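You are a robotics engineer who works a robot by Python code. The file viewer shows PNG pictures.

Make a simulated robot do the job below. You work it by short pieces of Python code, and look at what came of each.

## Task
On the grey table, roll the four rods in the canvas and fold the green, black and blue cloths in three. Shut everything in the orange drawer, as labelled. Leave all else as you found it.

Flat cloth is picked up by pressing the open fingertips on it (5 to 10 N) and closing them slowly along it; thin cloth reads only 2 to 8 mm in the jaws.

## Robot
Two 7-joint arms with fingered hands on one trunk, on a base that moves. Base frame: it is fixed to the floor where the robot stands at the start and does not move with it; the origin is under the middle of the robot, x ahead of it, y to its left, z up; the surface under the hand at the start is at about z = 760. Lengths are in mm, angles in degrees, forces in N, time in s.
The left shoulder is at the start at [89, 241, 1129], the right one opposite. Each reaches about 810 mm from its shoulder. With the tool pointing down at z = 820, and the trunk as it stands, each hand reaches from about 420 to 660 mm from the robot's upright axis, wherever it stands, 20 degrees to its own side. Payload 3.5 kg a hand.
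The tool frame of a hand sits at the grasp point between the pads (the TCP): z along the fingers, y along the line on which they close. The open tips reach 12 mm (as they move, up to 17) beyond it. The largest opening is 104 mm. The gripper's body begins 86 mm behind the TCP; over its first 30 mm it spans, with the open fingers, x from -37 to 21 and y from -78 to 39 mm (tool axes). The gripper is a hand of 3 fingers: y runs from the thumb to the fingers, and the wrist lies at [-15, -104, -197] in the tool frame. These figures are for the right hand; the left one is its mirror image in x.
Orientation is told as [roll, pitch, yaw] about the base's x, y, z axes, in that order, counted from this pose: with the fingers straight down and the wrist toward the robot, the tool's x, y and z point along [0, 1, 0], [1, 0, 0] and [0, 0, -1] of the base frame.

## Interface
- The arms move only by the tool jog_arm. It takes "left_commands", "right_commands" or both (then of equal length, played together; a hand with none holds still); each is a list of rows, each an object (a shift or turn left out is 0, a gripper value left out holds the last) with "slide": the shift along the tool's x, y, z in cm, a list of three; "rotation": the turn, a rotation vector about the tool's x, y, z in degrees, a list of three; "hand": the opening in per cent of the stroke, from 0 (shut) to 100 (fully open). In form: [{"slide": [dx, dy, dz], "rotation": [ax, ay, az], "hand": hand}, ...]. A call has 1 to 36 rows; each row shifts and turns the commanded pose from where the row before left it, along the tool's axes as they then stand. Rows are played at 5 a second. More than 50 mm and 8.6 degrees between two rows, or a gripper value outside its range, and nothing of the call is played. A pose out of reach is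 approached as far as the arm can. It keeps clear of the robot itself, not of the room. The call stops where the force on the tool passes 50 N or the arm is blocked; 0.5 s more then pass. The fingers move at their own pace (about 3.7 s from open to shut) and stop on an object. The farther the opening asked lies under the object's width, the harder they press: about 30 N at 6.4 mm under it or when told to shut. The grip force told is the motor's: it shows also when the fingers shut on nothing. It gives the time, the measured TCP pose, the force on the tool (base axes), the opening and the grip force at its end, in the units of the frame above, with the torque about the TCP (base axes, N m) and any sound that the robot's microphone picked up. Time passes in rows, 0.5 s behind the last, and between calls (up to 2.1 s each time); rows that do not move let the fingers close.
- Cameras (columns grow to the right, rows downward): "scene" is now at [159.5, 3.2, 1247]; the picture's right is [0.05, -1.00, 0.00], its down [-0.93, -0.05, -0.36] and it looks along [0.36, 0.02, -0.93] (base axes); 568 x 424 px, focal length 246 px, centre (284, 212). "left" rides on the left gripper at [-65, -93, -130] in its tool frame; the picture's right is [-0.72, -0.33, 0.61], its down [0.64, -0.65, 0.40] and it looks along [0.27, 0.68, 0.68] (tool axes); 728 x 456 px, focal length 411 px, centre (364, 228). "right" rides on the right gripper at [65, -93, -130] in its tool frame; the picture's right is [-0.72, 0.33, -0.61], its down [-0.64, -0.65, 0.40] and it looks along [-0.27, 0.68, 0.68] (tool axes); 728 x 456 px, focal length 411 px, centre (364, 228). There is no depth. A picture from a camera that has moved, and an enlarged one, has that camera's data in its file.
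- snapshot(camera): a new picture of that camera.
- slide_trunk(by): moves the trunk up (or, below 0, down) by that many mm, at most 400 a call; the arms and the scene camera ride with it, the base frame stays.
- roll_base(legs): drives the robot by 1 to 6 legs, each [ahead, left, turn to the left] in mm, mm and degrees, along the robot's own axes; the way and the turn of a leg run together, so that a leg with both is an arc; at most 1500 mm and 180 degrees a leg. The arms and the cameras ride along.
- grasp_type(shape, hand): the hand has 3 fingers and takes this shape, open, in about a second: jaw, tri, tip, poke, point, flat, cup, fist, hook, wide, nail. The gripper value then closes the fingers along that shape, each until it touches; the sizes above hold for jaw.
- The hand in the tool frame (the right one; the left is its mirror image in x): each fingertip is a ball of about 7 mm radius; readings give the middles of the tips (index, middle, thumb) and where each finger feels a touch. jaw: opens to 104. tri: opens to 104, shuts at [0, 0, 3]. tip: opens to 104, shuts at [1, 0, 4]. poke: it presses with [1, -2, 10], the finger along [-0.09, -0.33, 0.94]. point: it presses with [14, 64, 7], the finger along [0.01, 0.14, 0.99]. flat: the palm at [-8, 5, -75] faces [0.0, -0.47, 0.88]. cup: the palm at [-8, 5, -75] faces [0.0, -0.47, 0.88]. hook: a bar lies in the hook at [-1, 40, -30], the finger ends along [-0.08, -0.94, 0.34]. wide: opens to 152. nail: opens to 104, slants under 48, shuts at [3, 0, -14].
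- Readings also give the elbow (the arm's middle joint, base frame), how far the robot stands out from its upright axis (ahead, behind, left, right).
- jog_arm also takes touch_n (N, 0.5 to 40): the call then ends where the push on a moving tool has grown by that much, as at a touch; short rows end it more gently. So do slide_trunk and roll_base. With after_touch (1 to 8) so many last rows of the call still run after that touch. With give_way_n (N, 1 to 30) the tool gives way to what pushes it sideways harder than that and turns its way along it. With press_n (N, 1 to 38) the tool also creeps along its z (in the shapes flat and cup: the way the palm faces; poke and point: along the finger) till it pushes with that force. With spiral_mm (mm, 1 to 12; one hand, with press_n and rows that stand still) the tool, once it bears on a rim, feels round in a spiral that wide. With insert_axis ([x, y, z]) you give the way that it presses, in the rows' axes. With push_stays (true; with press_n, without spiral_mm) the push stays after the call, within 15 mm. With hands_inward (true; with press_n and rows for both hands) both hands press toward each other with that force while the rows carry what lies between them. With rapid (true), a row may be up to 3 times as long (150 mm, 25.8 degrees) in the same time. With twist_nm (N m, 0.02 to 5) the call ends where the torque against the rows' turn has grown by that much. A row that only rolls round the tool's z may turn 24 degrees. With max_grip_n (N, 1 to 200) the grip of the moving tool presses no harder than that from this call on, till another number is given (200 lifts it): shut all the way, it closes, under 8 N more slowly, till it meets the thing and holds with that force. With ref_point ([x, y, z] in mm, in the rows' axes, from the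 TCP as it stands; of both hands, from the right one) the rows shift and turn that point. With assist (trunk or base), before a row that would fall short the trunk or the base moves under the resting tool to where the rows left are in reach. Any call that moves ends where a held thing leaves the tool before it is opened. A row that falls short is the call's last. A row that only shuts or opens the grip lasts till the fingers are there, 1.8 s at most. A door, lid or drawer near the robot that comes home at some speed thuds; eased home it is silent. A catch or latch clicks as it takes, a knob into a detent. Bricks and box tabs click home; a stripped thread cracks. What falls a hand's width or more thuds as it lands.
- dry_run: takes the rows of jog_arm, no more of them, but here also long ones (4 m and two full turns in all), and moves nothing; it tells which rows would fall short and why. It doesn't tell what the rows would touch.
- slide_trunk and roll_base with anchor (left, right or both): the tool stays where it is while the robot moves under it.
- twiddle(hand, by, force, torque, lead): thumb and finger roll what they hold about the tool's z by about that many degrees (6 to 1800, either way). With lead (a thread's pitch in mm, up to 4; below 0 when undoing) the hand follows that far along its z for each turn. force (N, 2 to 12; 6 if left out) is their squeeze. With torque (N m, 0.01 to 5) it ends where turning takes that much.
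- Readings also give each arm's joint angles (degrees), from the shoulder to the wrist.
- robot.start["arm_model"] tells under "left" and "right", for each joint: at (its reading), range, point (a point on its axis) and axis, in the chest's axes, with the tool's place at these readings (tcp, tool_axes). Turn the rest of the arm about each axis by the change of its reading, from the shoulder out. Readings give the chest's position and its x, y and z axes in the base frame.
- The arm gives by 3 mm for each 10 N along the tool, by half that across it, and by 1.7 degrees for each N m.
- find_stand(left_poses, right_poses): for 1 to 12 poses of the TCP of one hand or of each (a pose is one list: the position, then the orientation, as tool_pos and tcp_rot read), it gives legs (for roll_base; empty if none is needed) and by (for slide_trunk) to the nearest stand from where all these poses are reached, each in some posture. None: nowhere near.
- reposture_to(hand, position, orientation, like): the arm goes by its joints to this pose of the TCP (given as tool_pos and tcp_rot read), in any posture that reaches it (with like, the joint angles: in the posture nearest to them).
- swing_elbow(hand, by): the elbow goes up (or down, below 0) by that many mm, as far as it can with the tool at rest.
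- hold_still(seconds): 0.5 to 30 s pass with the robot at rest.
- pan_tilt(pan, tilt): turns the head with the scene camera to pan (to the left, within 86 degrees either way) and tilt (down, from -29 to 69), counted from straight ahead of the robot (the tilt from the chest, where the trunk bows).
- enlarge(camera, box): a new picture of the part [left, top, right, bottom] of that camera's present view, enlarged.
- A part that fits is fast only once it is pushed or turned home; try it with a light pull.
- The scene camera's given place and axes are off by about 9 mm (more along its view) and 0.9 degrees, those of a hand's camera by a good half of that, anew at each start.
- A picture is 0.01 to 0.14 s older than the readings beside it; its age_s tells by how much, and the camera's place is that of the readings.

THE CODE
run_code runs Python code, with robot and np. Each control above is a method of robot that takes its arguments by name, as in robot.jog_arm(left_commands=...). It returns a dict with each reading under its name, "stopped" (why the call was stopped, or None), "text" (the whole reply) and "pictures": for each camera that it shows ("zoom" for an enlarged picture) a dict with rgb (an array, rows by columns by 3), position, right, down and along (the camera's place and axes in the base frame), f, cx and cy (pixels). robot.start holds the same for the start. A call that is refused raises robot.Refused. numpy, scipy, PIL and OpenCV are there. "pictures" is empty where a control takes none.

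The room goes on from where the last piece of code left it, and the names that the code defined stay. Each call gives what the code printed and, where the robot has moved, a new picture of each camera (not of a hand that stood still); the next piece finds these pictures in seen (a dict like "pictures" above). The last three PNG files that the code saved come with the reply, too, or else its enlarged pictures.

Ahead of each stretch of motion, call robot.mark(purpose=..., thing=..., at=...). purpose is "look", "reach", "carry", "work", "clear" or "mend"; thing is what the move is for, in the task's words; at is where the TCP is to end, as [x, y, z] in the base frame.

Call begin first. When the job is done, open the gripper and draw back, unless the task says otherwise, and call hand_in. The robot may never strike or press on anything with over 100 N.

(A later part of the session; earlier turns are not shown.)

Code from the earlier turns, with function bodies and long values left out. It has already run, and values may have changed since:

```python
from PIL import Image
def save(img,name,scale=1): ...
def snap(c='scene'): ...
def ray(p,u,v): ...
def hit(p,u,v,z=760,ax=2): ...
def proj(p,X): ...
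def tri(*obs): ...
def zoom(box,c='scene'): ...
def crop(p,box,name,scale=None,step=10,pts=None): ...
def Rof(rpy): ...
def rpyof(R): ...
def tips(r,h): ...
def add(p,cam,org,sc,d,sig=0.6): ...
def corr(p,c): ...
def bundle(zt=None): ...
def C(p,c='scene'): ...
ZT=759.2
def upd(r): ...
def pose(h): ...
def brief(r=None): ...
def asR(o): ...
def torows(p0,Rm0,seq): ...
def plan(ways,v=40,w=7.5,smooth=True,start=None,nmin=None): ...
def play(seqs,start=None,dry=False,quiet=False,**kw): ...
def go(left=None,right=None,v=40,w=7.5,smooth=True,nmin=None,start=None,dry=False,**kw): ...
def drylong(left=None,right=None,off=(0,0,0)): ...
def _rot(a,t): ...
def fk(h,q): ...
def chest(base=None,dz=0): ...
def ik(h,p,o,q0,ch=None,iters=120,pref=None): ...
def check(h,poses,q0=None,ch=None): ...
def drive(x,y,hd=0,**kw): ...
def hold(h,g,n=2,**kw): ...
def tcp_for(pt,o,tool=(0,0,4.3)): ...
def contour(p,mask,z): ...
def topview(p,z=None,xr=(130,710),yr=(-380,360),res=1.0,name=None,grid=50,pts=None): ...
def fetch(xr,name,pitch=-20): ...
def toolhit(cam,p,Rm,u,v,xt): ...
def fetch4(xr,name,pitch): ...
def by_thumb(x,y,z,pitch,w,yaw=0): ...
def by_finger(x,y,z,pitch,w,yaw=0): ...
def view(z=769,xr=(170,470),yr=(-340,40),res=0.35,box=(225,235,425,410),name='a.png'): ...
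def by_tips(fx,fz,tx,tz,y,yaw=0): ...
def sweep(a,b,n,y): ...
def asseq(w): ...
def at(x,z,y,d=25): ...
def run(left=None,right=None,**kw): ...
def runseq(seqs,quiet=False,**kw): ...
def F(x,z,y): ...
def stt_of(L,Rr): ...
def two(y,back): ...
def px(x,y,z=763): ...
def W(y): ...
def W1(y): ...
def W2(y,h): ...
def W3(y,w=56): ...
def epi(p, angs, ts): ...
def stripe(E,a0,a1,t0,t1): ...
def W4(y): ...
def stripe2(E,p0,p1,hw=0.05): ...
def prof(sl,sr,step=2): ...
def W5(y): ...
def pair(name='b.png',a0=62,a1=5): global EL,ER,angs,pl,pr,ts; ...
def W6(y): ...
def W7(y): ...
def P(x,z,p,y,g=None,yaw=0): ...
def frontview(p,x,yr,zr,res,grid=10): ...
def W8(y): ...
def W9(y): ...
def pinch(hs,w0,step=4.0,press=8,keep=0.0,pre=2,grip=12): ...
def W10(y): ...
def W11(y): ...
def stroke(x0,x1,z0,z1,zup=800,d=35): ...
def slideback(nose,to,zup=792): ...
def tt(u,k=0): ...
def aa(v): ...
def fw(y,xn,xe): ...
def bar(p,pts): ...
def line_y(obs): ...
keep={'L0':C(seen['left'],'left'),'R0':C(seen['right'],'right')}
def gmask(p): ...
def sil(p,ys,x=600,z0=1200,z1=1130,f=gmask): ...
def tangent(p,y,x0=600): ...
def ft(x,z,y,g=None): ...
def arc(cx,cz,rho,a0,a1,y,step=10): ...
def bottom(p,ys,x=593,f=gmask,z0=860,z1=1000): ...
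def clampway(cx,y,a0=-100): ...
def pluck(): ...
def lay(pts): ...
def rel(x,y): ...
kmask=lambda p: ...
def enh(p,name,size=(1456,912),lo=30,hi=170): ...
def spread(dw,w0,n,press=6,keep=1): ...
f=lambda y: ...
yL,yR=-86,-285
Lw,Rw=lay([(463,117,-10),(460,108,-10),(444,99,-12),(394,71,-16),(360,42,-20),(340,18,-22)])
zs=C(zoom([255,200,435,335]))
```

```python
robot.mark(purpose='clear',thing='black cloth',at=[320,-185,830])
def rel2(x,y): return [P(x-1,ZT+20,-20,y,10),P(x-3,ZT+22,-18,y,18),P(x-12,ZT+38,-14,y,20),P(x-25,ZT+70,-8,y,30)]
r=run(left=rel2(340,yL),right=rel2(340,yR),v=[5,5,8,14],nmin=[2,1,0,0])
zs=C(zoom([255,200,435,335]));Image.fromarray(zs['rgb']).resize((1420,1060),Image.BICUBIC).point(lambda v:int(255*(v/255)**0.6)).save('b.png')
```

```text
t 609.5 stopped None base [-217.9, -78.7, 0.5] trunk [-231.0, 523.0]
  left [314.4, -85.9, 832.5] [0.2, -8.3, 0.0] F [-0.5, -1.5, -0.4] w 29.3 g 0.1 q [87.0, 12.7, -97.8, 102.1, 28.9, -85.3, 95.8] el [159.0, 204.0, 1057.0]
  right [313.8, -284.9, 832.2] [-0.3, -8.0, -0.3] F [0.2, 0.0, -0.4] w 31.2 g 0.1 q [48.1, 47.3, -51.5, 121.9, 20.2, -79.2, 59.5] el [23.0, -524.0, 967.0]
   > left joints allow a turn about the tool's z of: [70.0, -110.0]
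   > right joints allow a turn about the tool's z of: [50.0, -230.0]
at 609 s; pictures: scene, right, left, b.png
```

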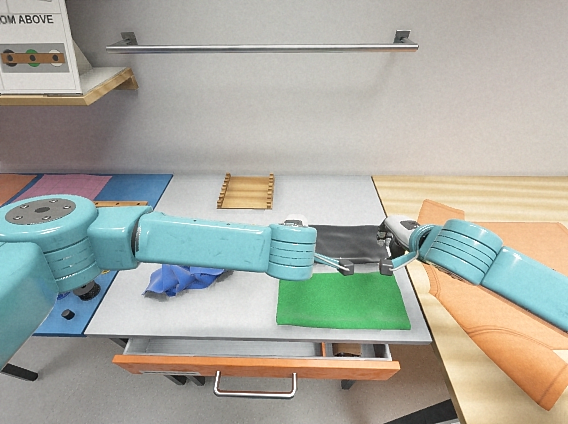

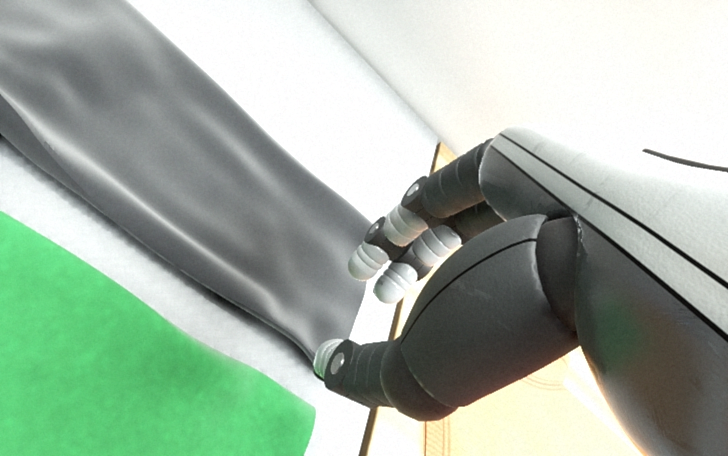

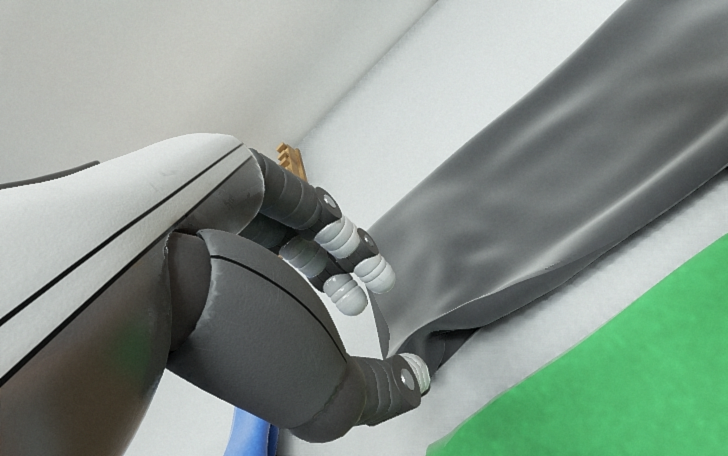

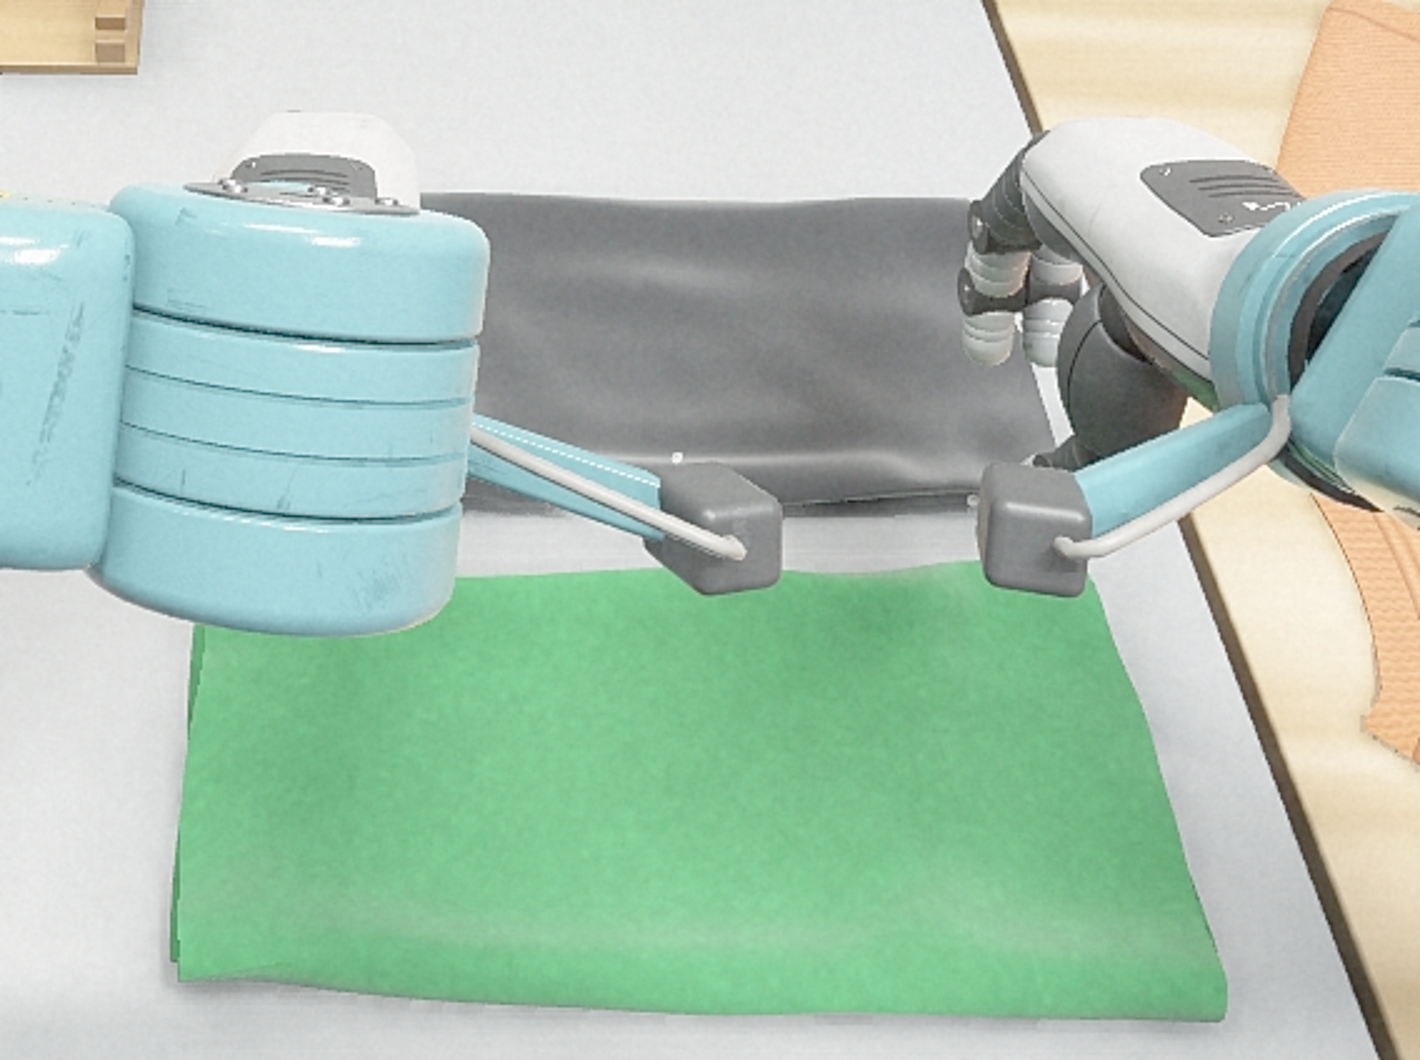

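```python
robot.mark(purpose='reach',thing='blue cloth',at=[215,145,815])
drive(-262,95);brief()
Lw=[([240,120,835],[0,-30,0],24),([215,140,812],[0,-52,0],24)]
Rw=[([330,-50,850],[0,0,40],34),([385,30,850],[0,5,80],34)]
go(left=Lw,right=Rw,v=25,dry=True)
```

```text
t 611.2 stopped None base [-260.9, 89.4, 0.8] trunk [-231.0, 523.0]
  left [271.4, 81.9, 832.2] [0.2, -8.3, 0.0] F [-0.1, -1.1, 0.2] w 29.3 g 0.0 q [87.0, 12.7, -97.9, 102.0, 28.9, -85.3, 95.8] el [116.0, 371.0, 1057.0]
  right [271.0, -117.2, 832.4] [-0.3, -8.1, -0.3] F [-0.4, -0.4, 0.2] w 31.2 g 0.2 q [48.1, 47.3, -51.5, 121.9, 20.2, -79.1, 59.5] el [-20.0, -356.0, 968.0]
11 rows: every row is in reach
left fingertips at the last pose, as now bent (base frame): [[231.0, 134.0, 827.0], [231.0, 151.0, 827.0], [203.0, 140.0, 792.0]]
right fingertips at the last pose, as now bent (base frame): [[383.0, 52.0, 844.0], [399.0, 49.0, 844.0], [381.0, 7.0, 849.0]]
at 611 s; pictures: scene, right, left
```

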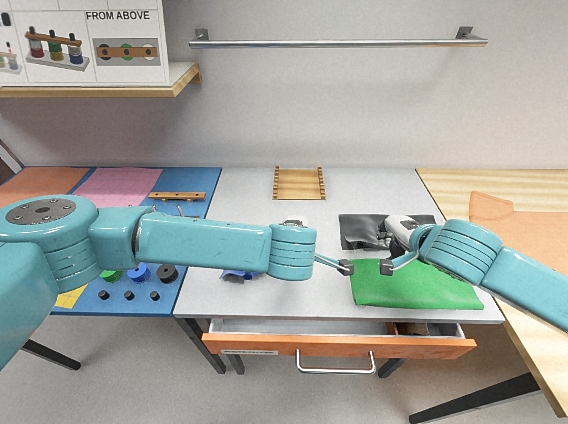

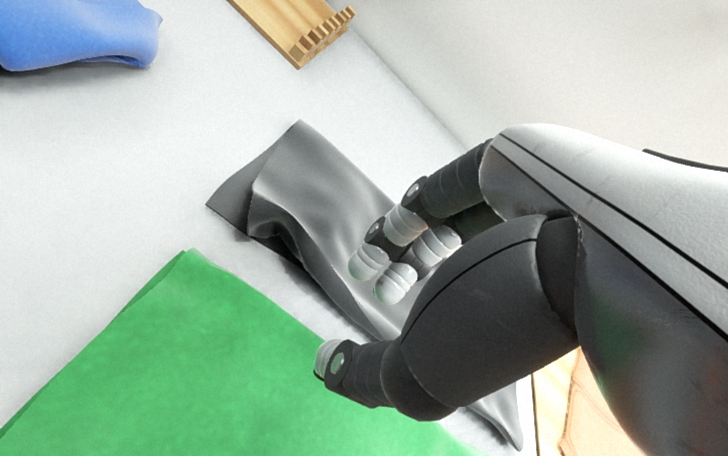

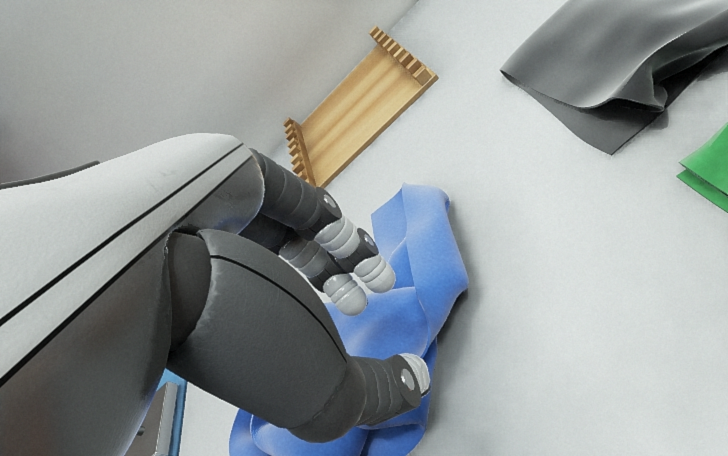

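```python
keep['kL']=C(zoom([490,0,728,170],'left'),'left');enh(keep['kL'],'c.png',lo=10,hi=200)
keep['bL0']=C(snap('left'),'left');keep['bR0']=C(snap('right'),'right')
r=run(left=Lw,right=Rw,v=22)
bl=C(snap('left'),'left');br=C(snap('right'),'right')
Image.fromarray(bl['rgb']).resize((1456,912),Image.BICUBIC).point(lambda v:int(255*(v/255)**0.7)).save('a.png')
Image.fromarray(br['rgb']).resize((1456,912),Image.BICUBIC).save('b.png')
```

```text
t 614.5 stopped None base [-260.5, 91.2, 0.8] trunk [-231.0, 523.0]
  left [214.7, 140.4, 812.2] [0.1, -51.8, -0.2] F [-0.1, 0.2, -0.4] w 23.9 g 0.0 q [68.8, 18.0, -119.9, 112.2, -38.1, -108.8, 110.9] el [66.0, 402.0, 964.0]
  right [385.1, 29.7, 849.8] [0.3, 5.0, 80.1] F [1.0, 1.2, 2.0] w 34.6 g 0.1 q [83.6, 6.3, -58.0, 36.9, 82.6, -75.0, -57.6] el [124.0, -157.0, 1057.0]
   > left joints allow a turn about the tool's z of: [310.0, -100.0]
   > right joints allow a turn about the tool's z of: [140.0, 0.0]
at 615 s; pictures: scene, right, left, c.png, a.png, b.png
```

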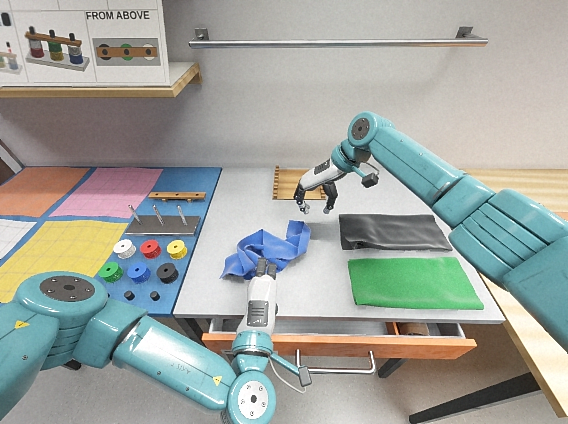

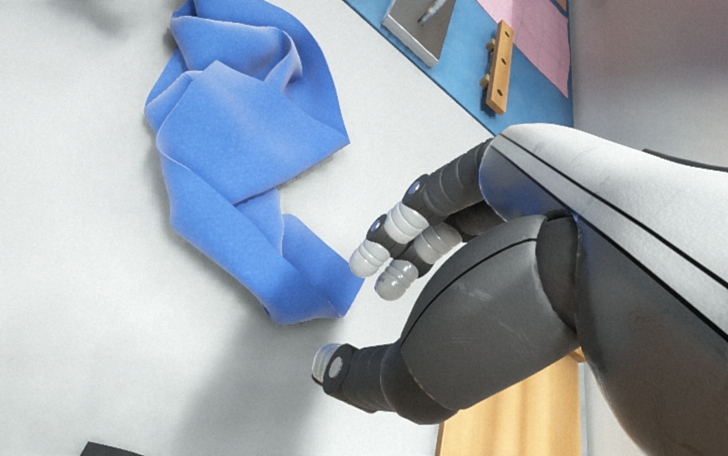

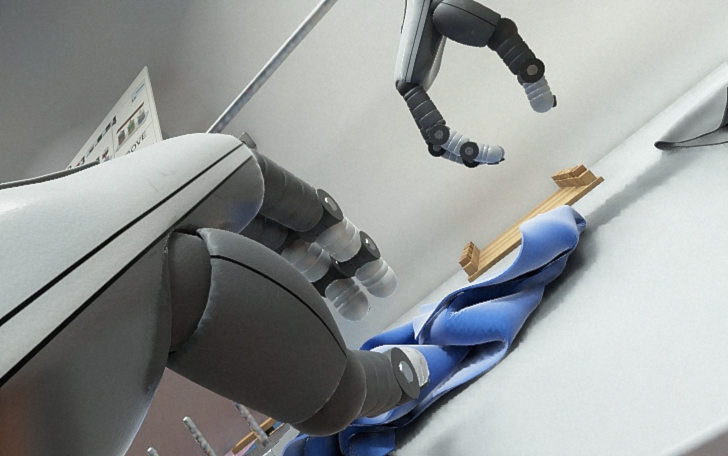

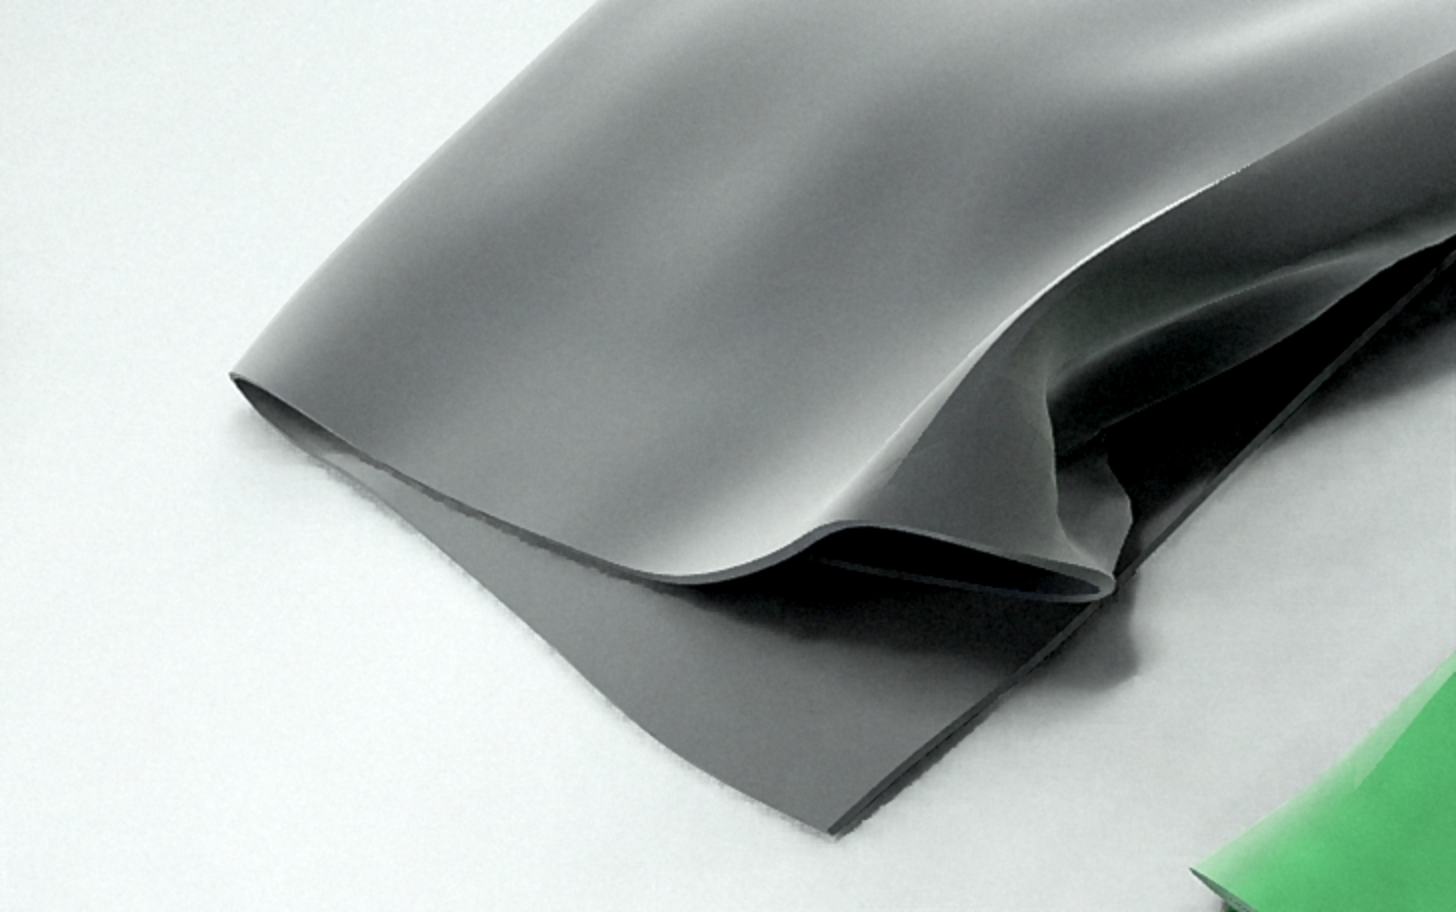

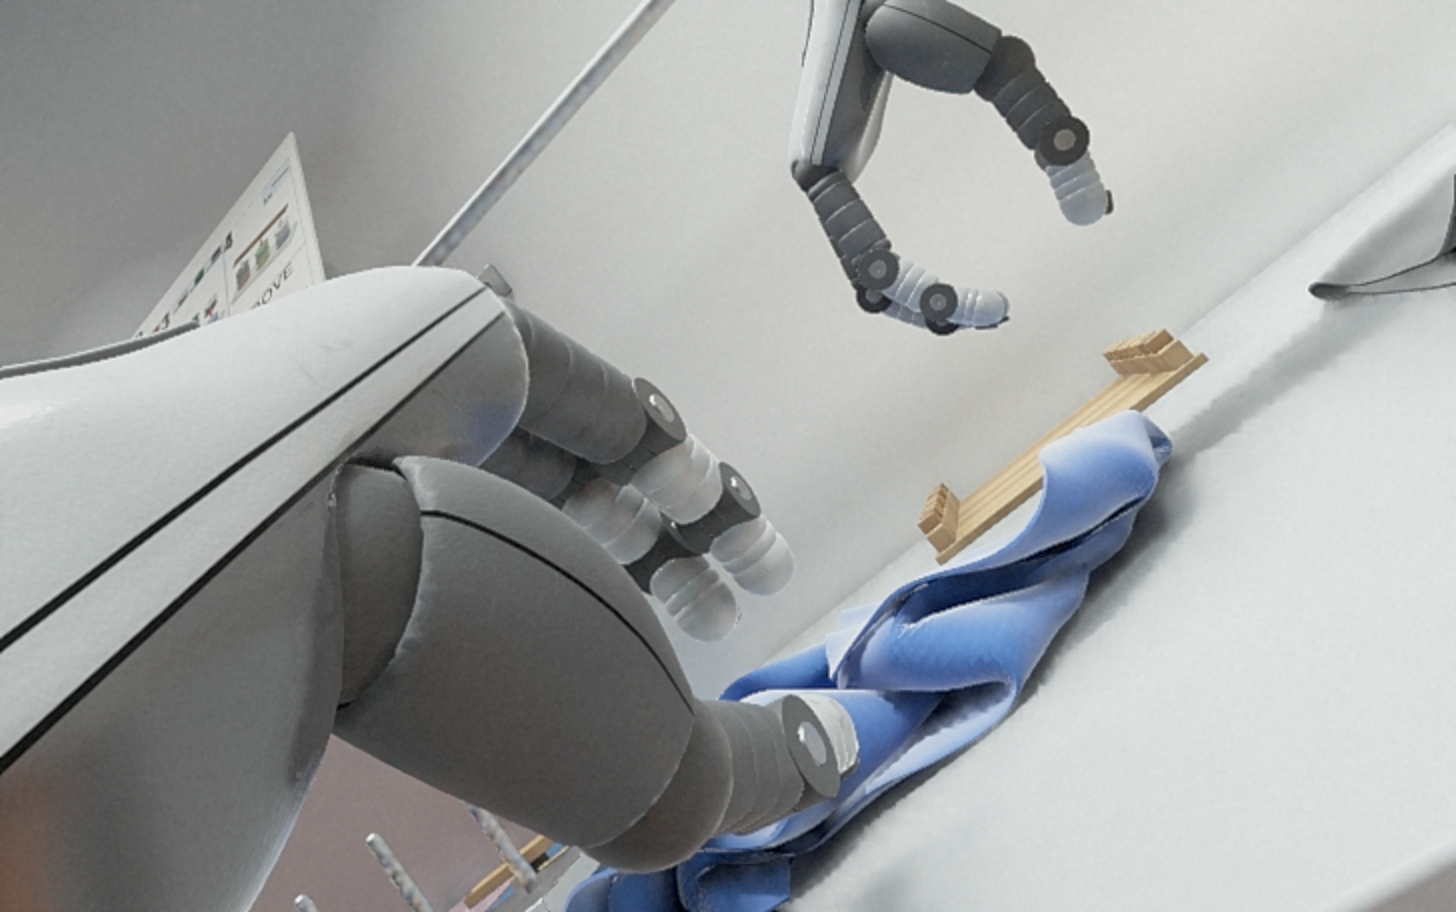

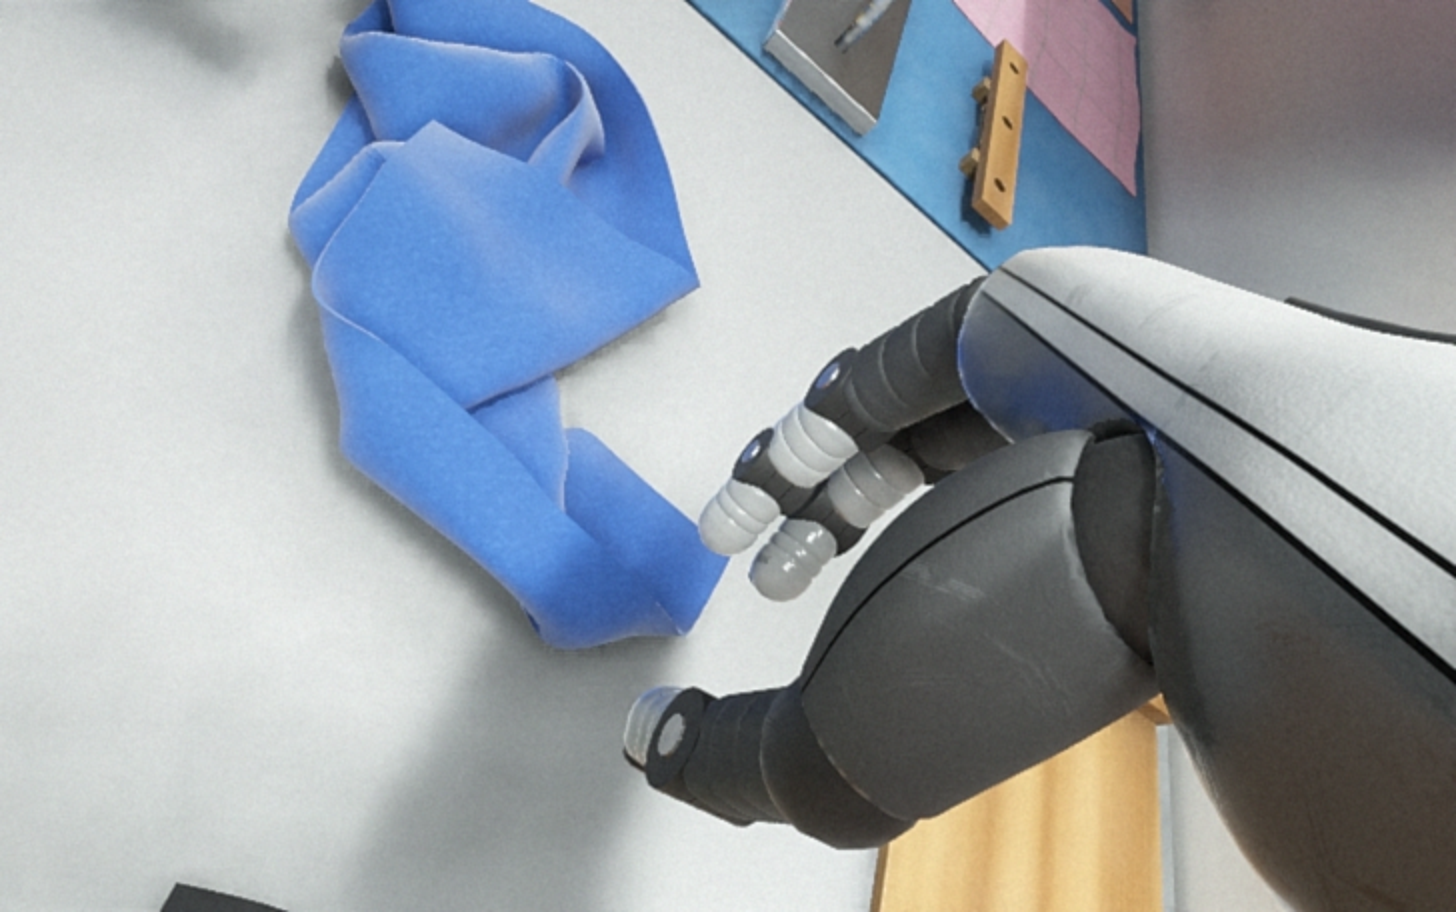

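```python
zl=C(zoom([390,195,610,375],'left'),'left');Image.fromarray(zl['rgb']).resize((1456,912),Image.BICUBIC).point(lambda v:int(255*(v/255)**0.6)).save('a.png')
zr=C(zoom([130,30,400,335],'right'),'right');Image.fromarray(zr['rgb']).resize((1456,912),Image.BICUBIC).save('b.png')
frontview(bl,280,(20,220),(750,820),0.15).point(lambda v:int(255*(v/255)**0.6)).save('c.png')
```

```text
at 615 s; pictures: a.png, b.png, c.png
```

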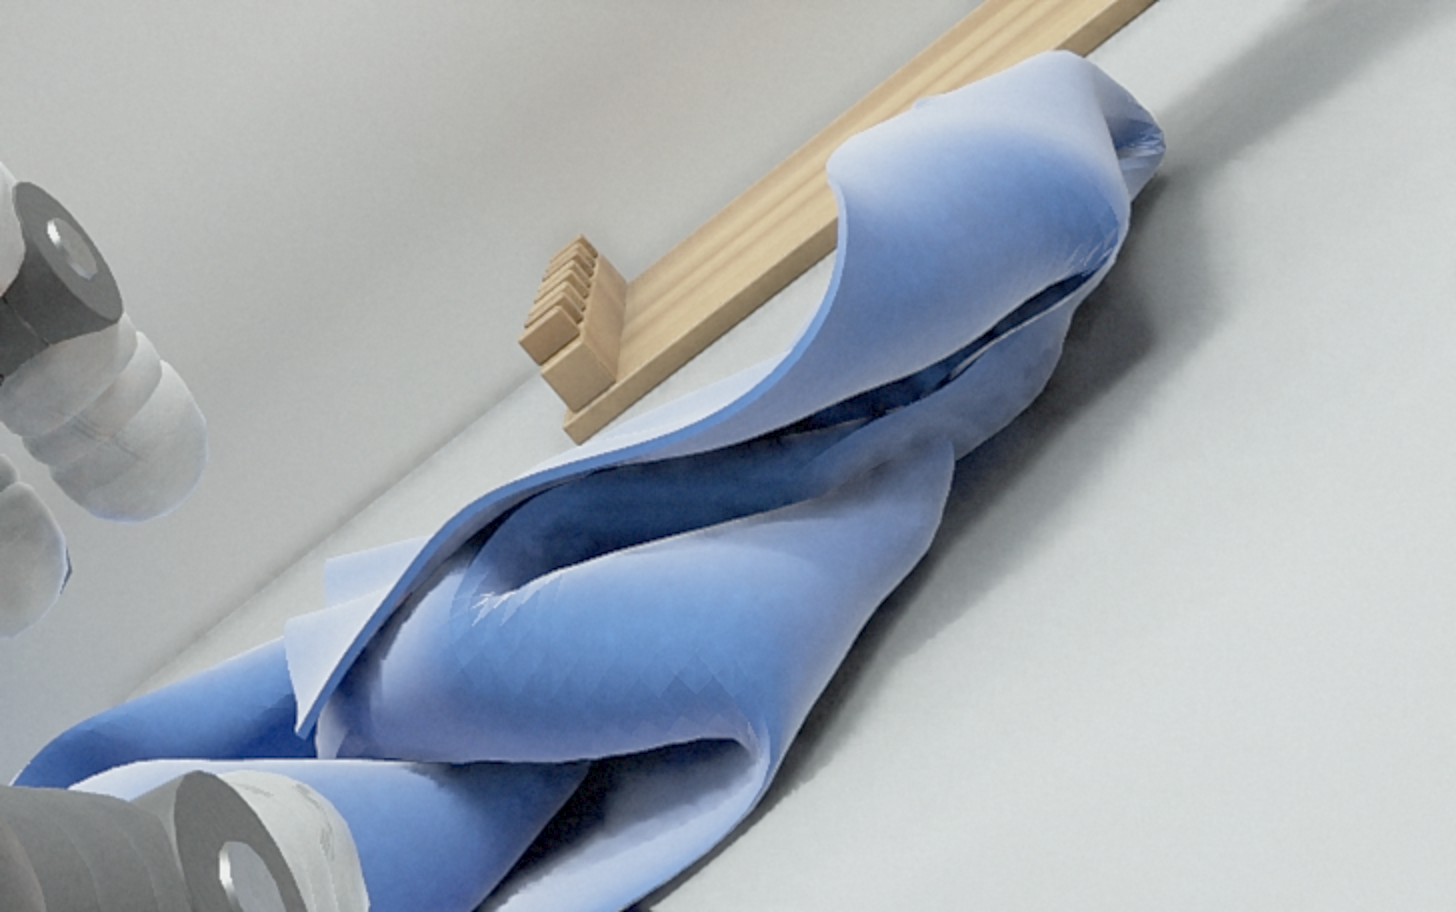

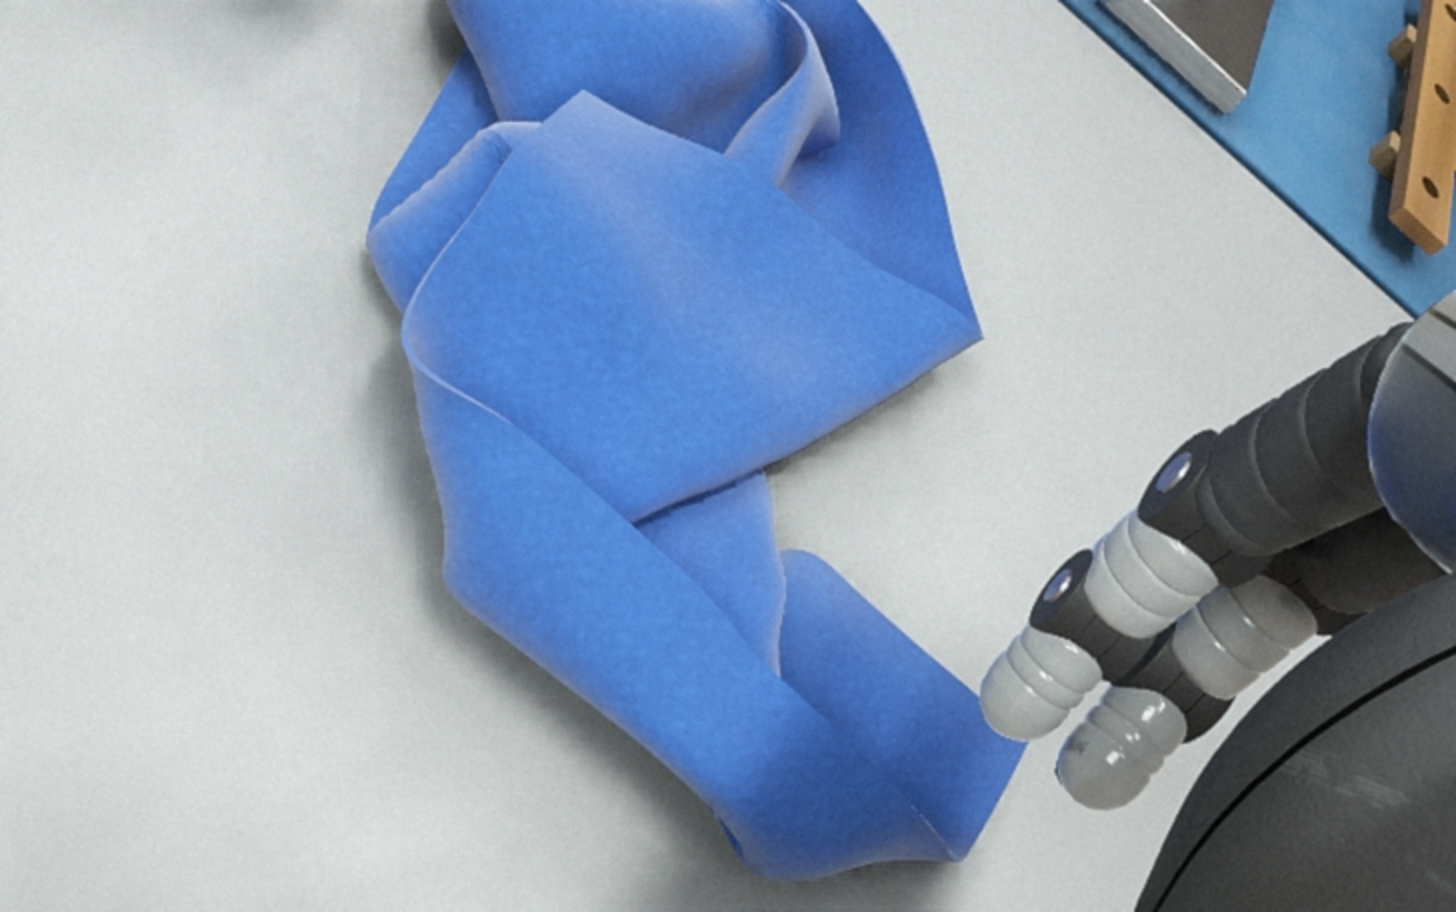

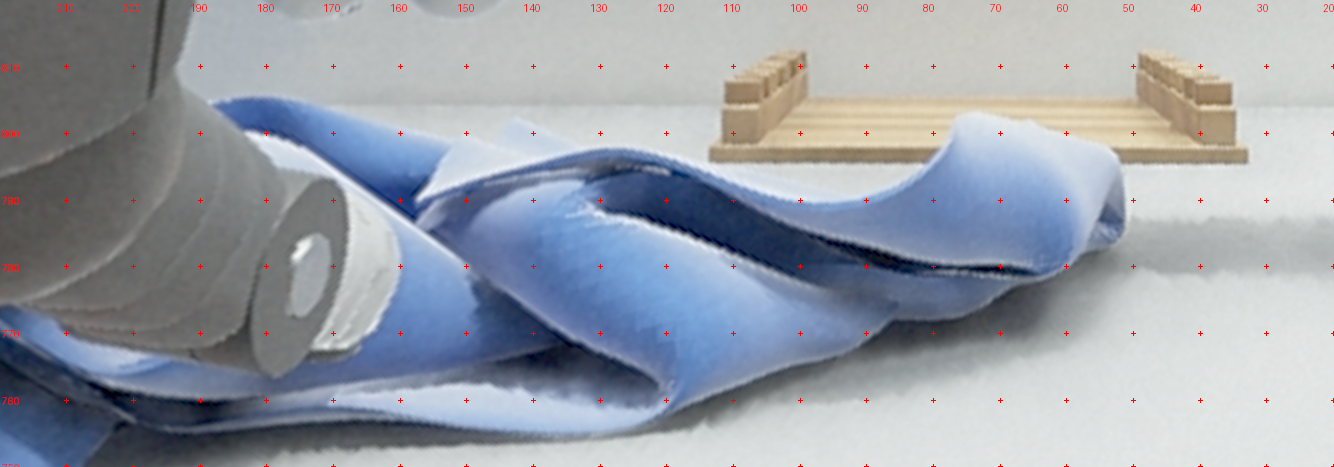

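```python
print('peak',tri((zr,983/2,339/2),(zl,325/2,560/2)),'C2',tri((zr,583/2,90/2),(zl,301/2,738/2)))
pk=tri((zr,983/2,339/2),(keep['blueA'],*proj(keep['blueA'],[387,170.5,770])))
print('peak2',pk,'foldcorner',tri((zr,960/2,860/2),(keep['blueA'],*proj(keep['blueA'],[419.5,56,770])),(keep['blueB'],*proj(keep['blueB'],[419,57,770]))))
print('outer',[np.round(hit(zr,u/2,v/2,770)) for u,v in[(780,880),(870,866),(720,825)]],'lip',[np.round(hit(zr,u/2,v/2,785)) for u,v in[(905,800),(830,722)]])
robot.mark(purpose='reach',thing='blue cloth',at=[372,163,775])
Lw=[([225,135,845],[0,-40,0],40),([320,120,845],[0,-5,0],42)]
Rw=[([360,15,850],[0,3,82],42),([343,8,845],[0,0,85],42)]
r=run(left=Lw,right=Rw,v=22)
drive(-212,135);brief()
```

```text
peak (array([375.2, 169.4, 790.9]), [array([ 2. , -3.7]), array([6.1, 0.6])]) C2 (array([278.5, 157.2, 789.3]), [array([ 0.2, -0.3]), array([0.6, 0.1])])
peak2 (array([375.4, 169.3, 787.9]), [array([-1.3,  0. ]), array([-0.3, -1.1])]) foldcorner (array([416.5,  56.7, 774.8]), [array([-3.2,  1. ]), array([-0.1, -0.9]), array([-1.2, -1.3])])
outer [array([385.,  39., 770.]), array([401.,  50., 770.]), array([370.,  43., 770.])] lip [array([397.,  59., 785.]), array([377.,  65., 785.])]
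t 616.4 stopped None base [-260.5, 91.2, 0.8] trunk [-231.0, 523.0]
  left [319.9, 119.5, 845.4] [-0.2, -4.9, 0.2] F [-0.4, -0.9, 0.1] w 40.5 g 0.1 q [81.2, 17.7, -84.2, 95.2, 30.4, -81.4, 78.7] el [104.0, 398.0, 1036.0]
  right [342.6, 7.9, 844.7] [-0.4, 0.0, 84.8] F [1.4, 1.5, 2.1] w 42.2 g 0.1 q [74.5, 19.5, -55.2, 61.6, 85.4, -75.3, -54.2] el [100.0, -227.0, 1018.0]
   > left joints allow a turn about the tool's z of: [130.0, -100.0]
   > right joints allow a turn about the tool's z of: [180.0, -30.0]
t 617.8 stopped None base [-212.6, 131.6, 0.8] trunk [-231.0, 523.0]
  left [369.2, 163.8, 845.6] [-0.1, -5.2, 0.3] F [0.2, -0.8, 0.1] w 40.5 g 0.1 q [81.1, 17.9, -84.3, 95.5, 30.0, -81.5, 78.9] el [153.0, 442.0, 1036.0]
  right [392.4, 51.1, 844.5] [-0.3, 0.0, 84.9] F [1.4, 1.1, 2.6] w 42.2 g 0.0 q [74.5, 19.4, -55.2, 61.3, 85.4, -75.3, -54.4] el [150.0, -183.0, 1018.0]
at 618 s; pictures: scene, right, left
```

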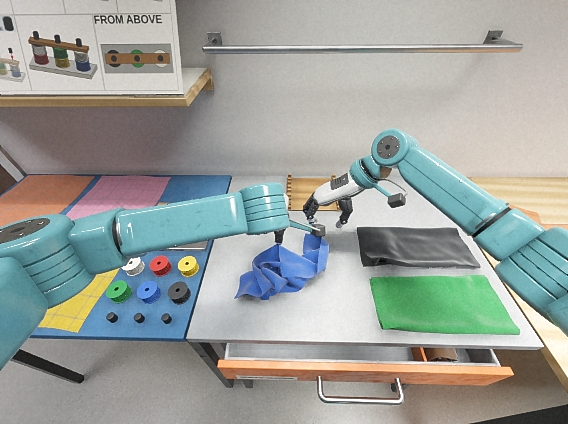

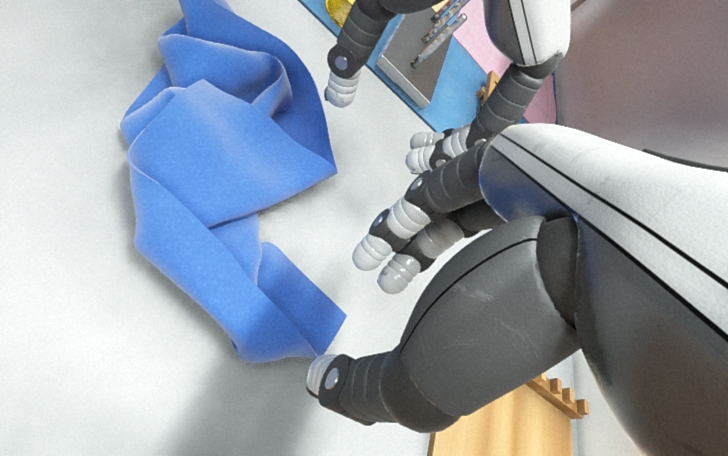

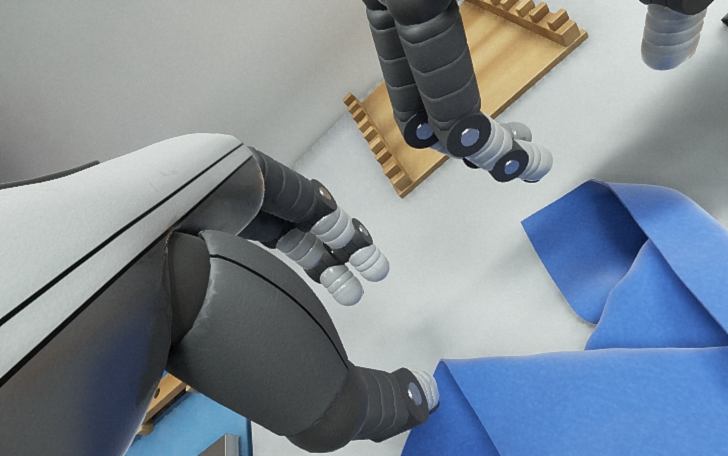

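```python
brief()
```

```text
t 617.8 stopped None base [-212.6, 131.6, 0.8] trunk [-231.0, 523.0]
  left [369.2, 163.8, 845.6] [-0.1, -5.2, 0.3] F [0.2, -0.8, 0.1] w 40.5 g 0.1 q [81.1, 17.9, -84.3, 95.5, 30.0, -81.5, 78.9] el [153.0, 442.0, 1036.0]
  right [392.4, 51.1, 844.5] [-0.3, 0.0, 84.9] F [1.4, 1.1, 2.6] w 42.2 g 0.0 q [74.5, 19.4, -55.2, 61.3, 85.4, -75.3, -54.4] el [150.0, -183.0, 1018.0]
at 618 s; pictures: none, as the robot has not moved
```

```python
ps=snap('scene');pl_=snap('left');pr_=snap('right')
Image.fromarray(ps['rgb']).resize((1136,848),Image.BICUBIC).save('a.png')
Image.fromarray(pl_['rgb']).resize((1456,912),Image.BICUBIC).save('b.png')
Image.fromarray(pr_['rgb']).resize((1456,912),Image.BICUBIC).save('c.png')
print(list(keep.keys()))
```

```text
['L0', 'R0', 'Rz', 'R1', 'L1', 'S1', 'blueA', 'blueB', 'kL', 'bL0', 'bR0']
at 618 s; pictures: a.png, b.png, c.png
```

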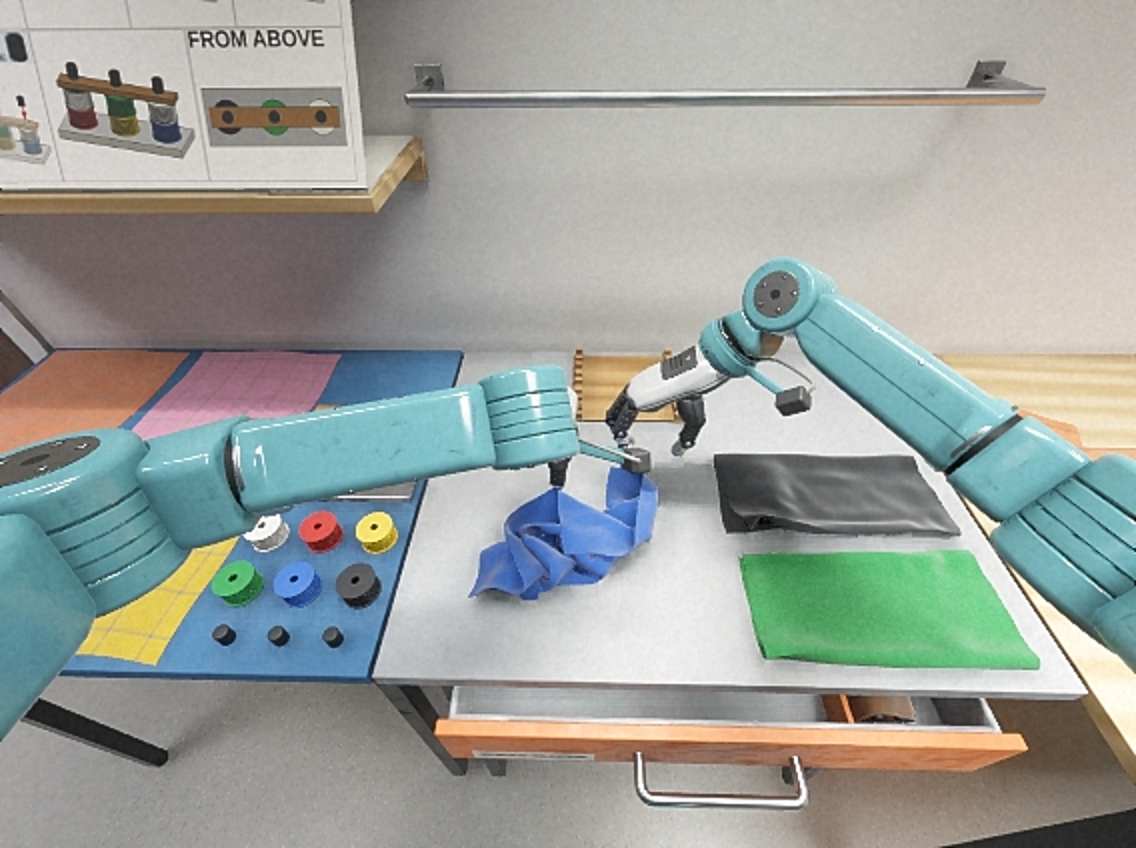

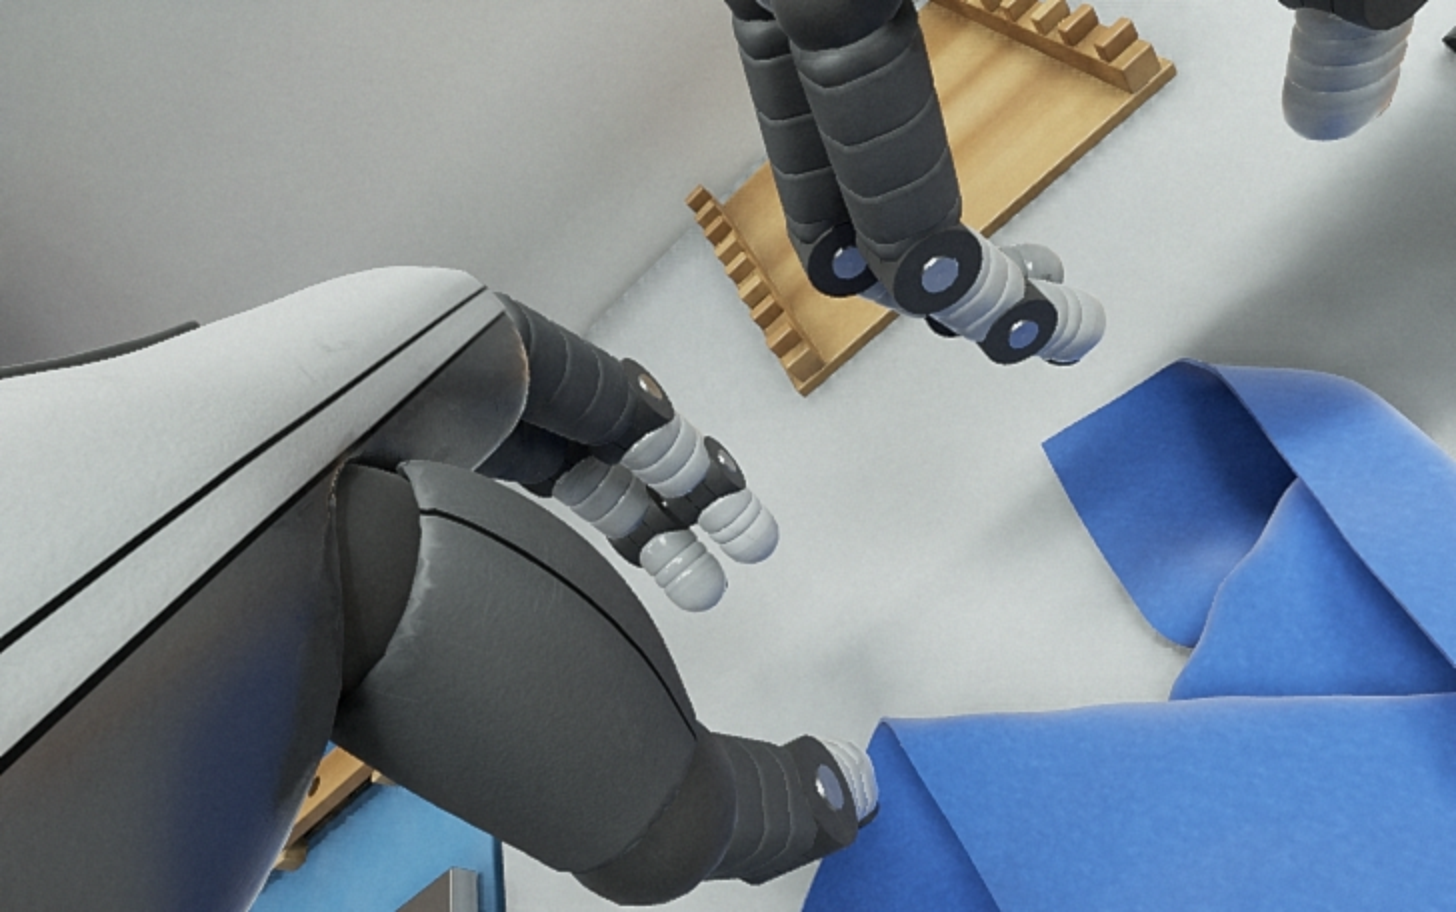

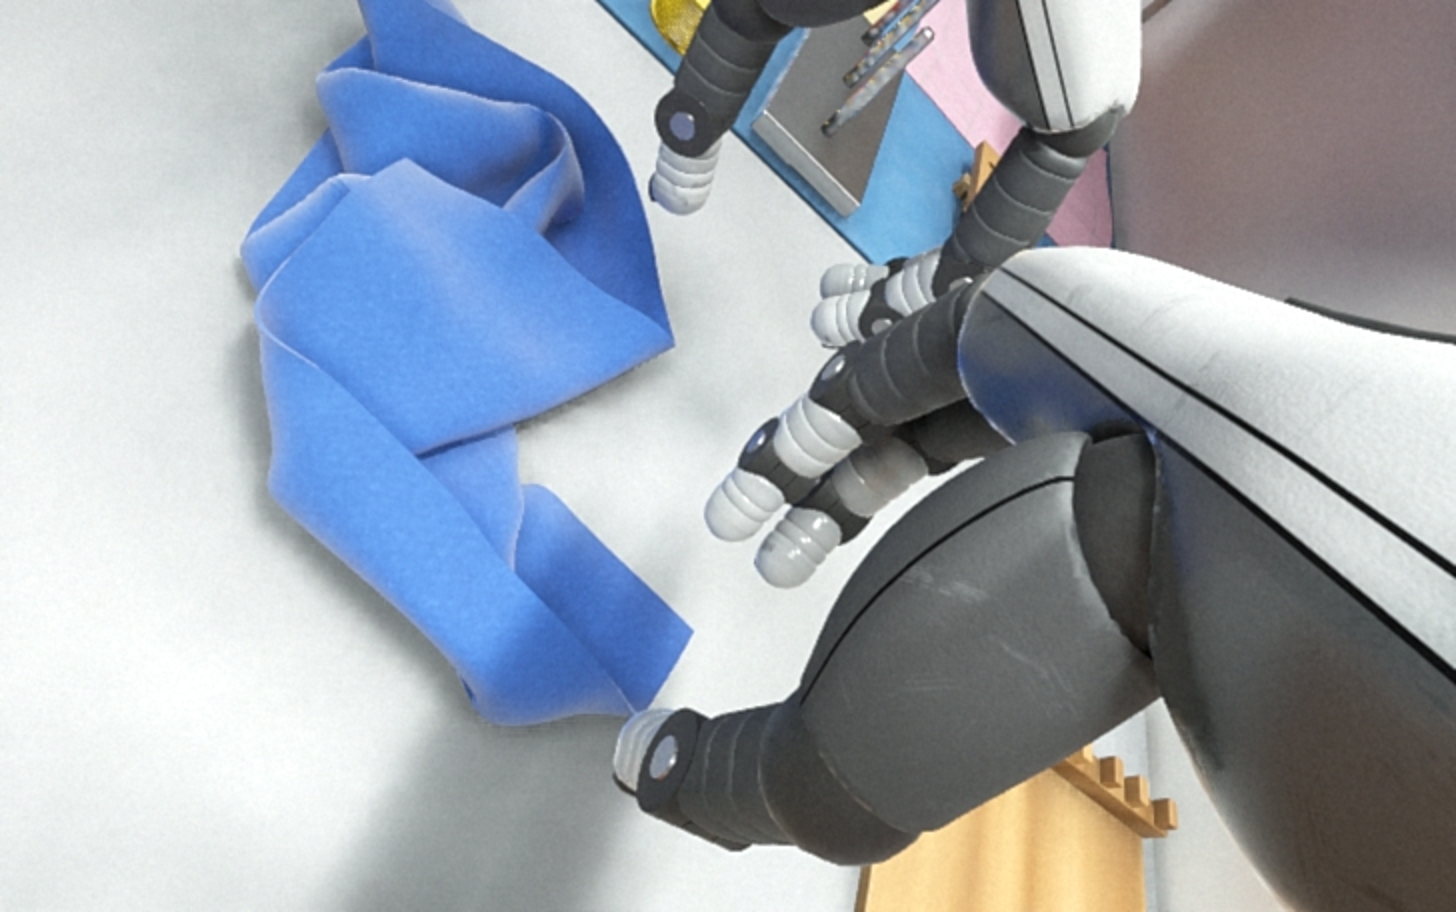

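```python
robot.mark(purpose='reach',thing='blue cloth',at=[372,163,773])
Lp=by_tips(400,769.6,345,769.6,163)
Rp=(np.array([394,56,774.5]),[0,0,85],42)
print(Lp)
r=run(left=[(Lp[0]+[0,0,22],Lp[1],40),(Lp[0],Lp[1],40)],right=[(Rp[0]+[0,0,22],Rp[1],42),Rp],v=[22,9])
print(tips(r,'left'),tips(r,'right'))
```

```text
(array([372.8, 163. , 773.1]), [0, np.float64(-0.6250448674154435), 0], np.float64(40.0))
t 619.7 stopped None base [-212.3, 131.8, 0.8] trunk [-231.0, 523.0]
  left [372.9, 163.2, 773.5] [0.0, -0.7, -0.1] F [-0.5, -1.2, 3.2] w 40.3 g 0.1 q [74.9, 15.1, -85.7, 84.8, 28.7, -73.4, 76.1] el [143.0, 428.0, 1005.0]
  right [394.3, 56.5, 774.1] [-0.2, -0.1, 84.9] F [1.6, 1.2, 2.6] w 42.2 g 0.1 q [69.8, 15.1, -55.5, 51.5, 83.8, -69.8, -63.1] el [144.0, -160.0, 994.0]
   > left joints allow a turn about the tool's z of: [110.0, -80.0]
   > right joints allow a turn about the tool's z of: [80.0, -10.0]
[[400.5 157.  769.7]
 [399.5 174.  769.5]
 [345.3 163.8 771. ]] [[391.6  85.2 770.2]
 [408.1  83.4 770.2]
 [391.8  27.5 770.5]]
at 620 s; pictures: scene, right, left
```

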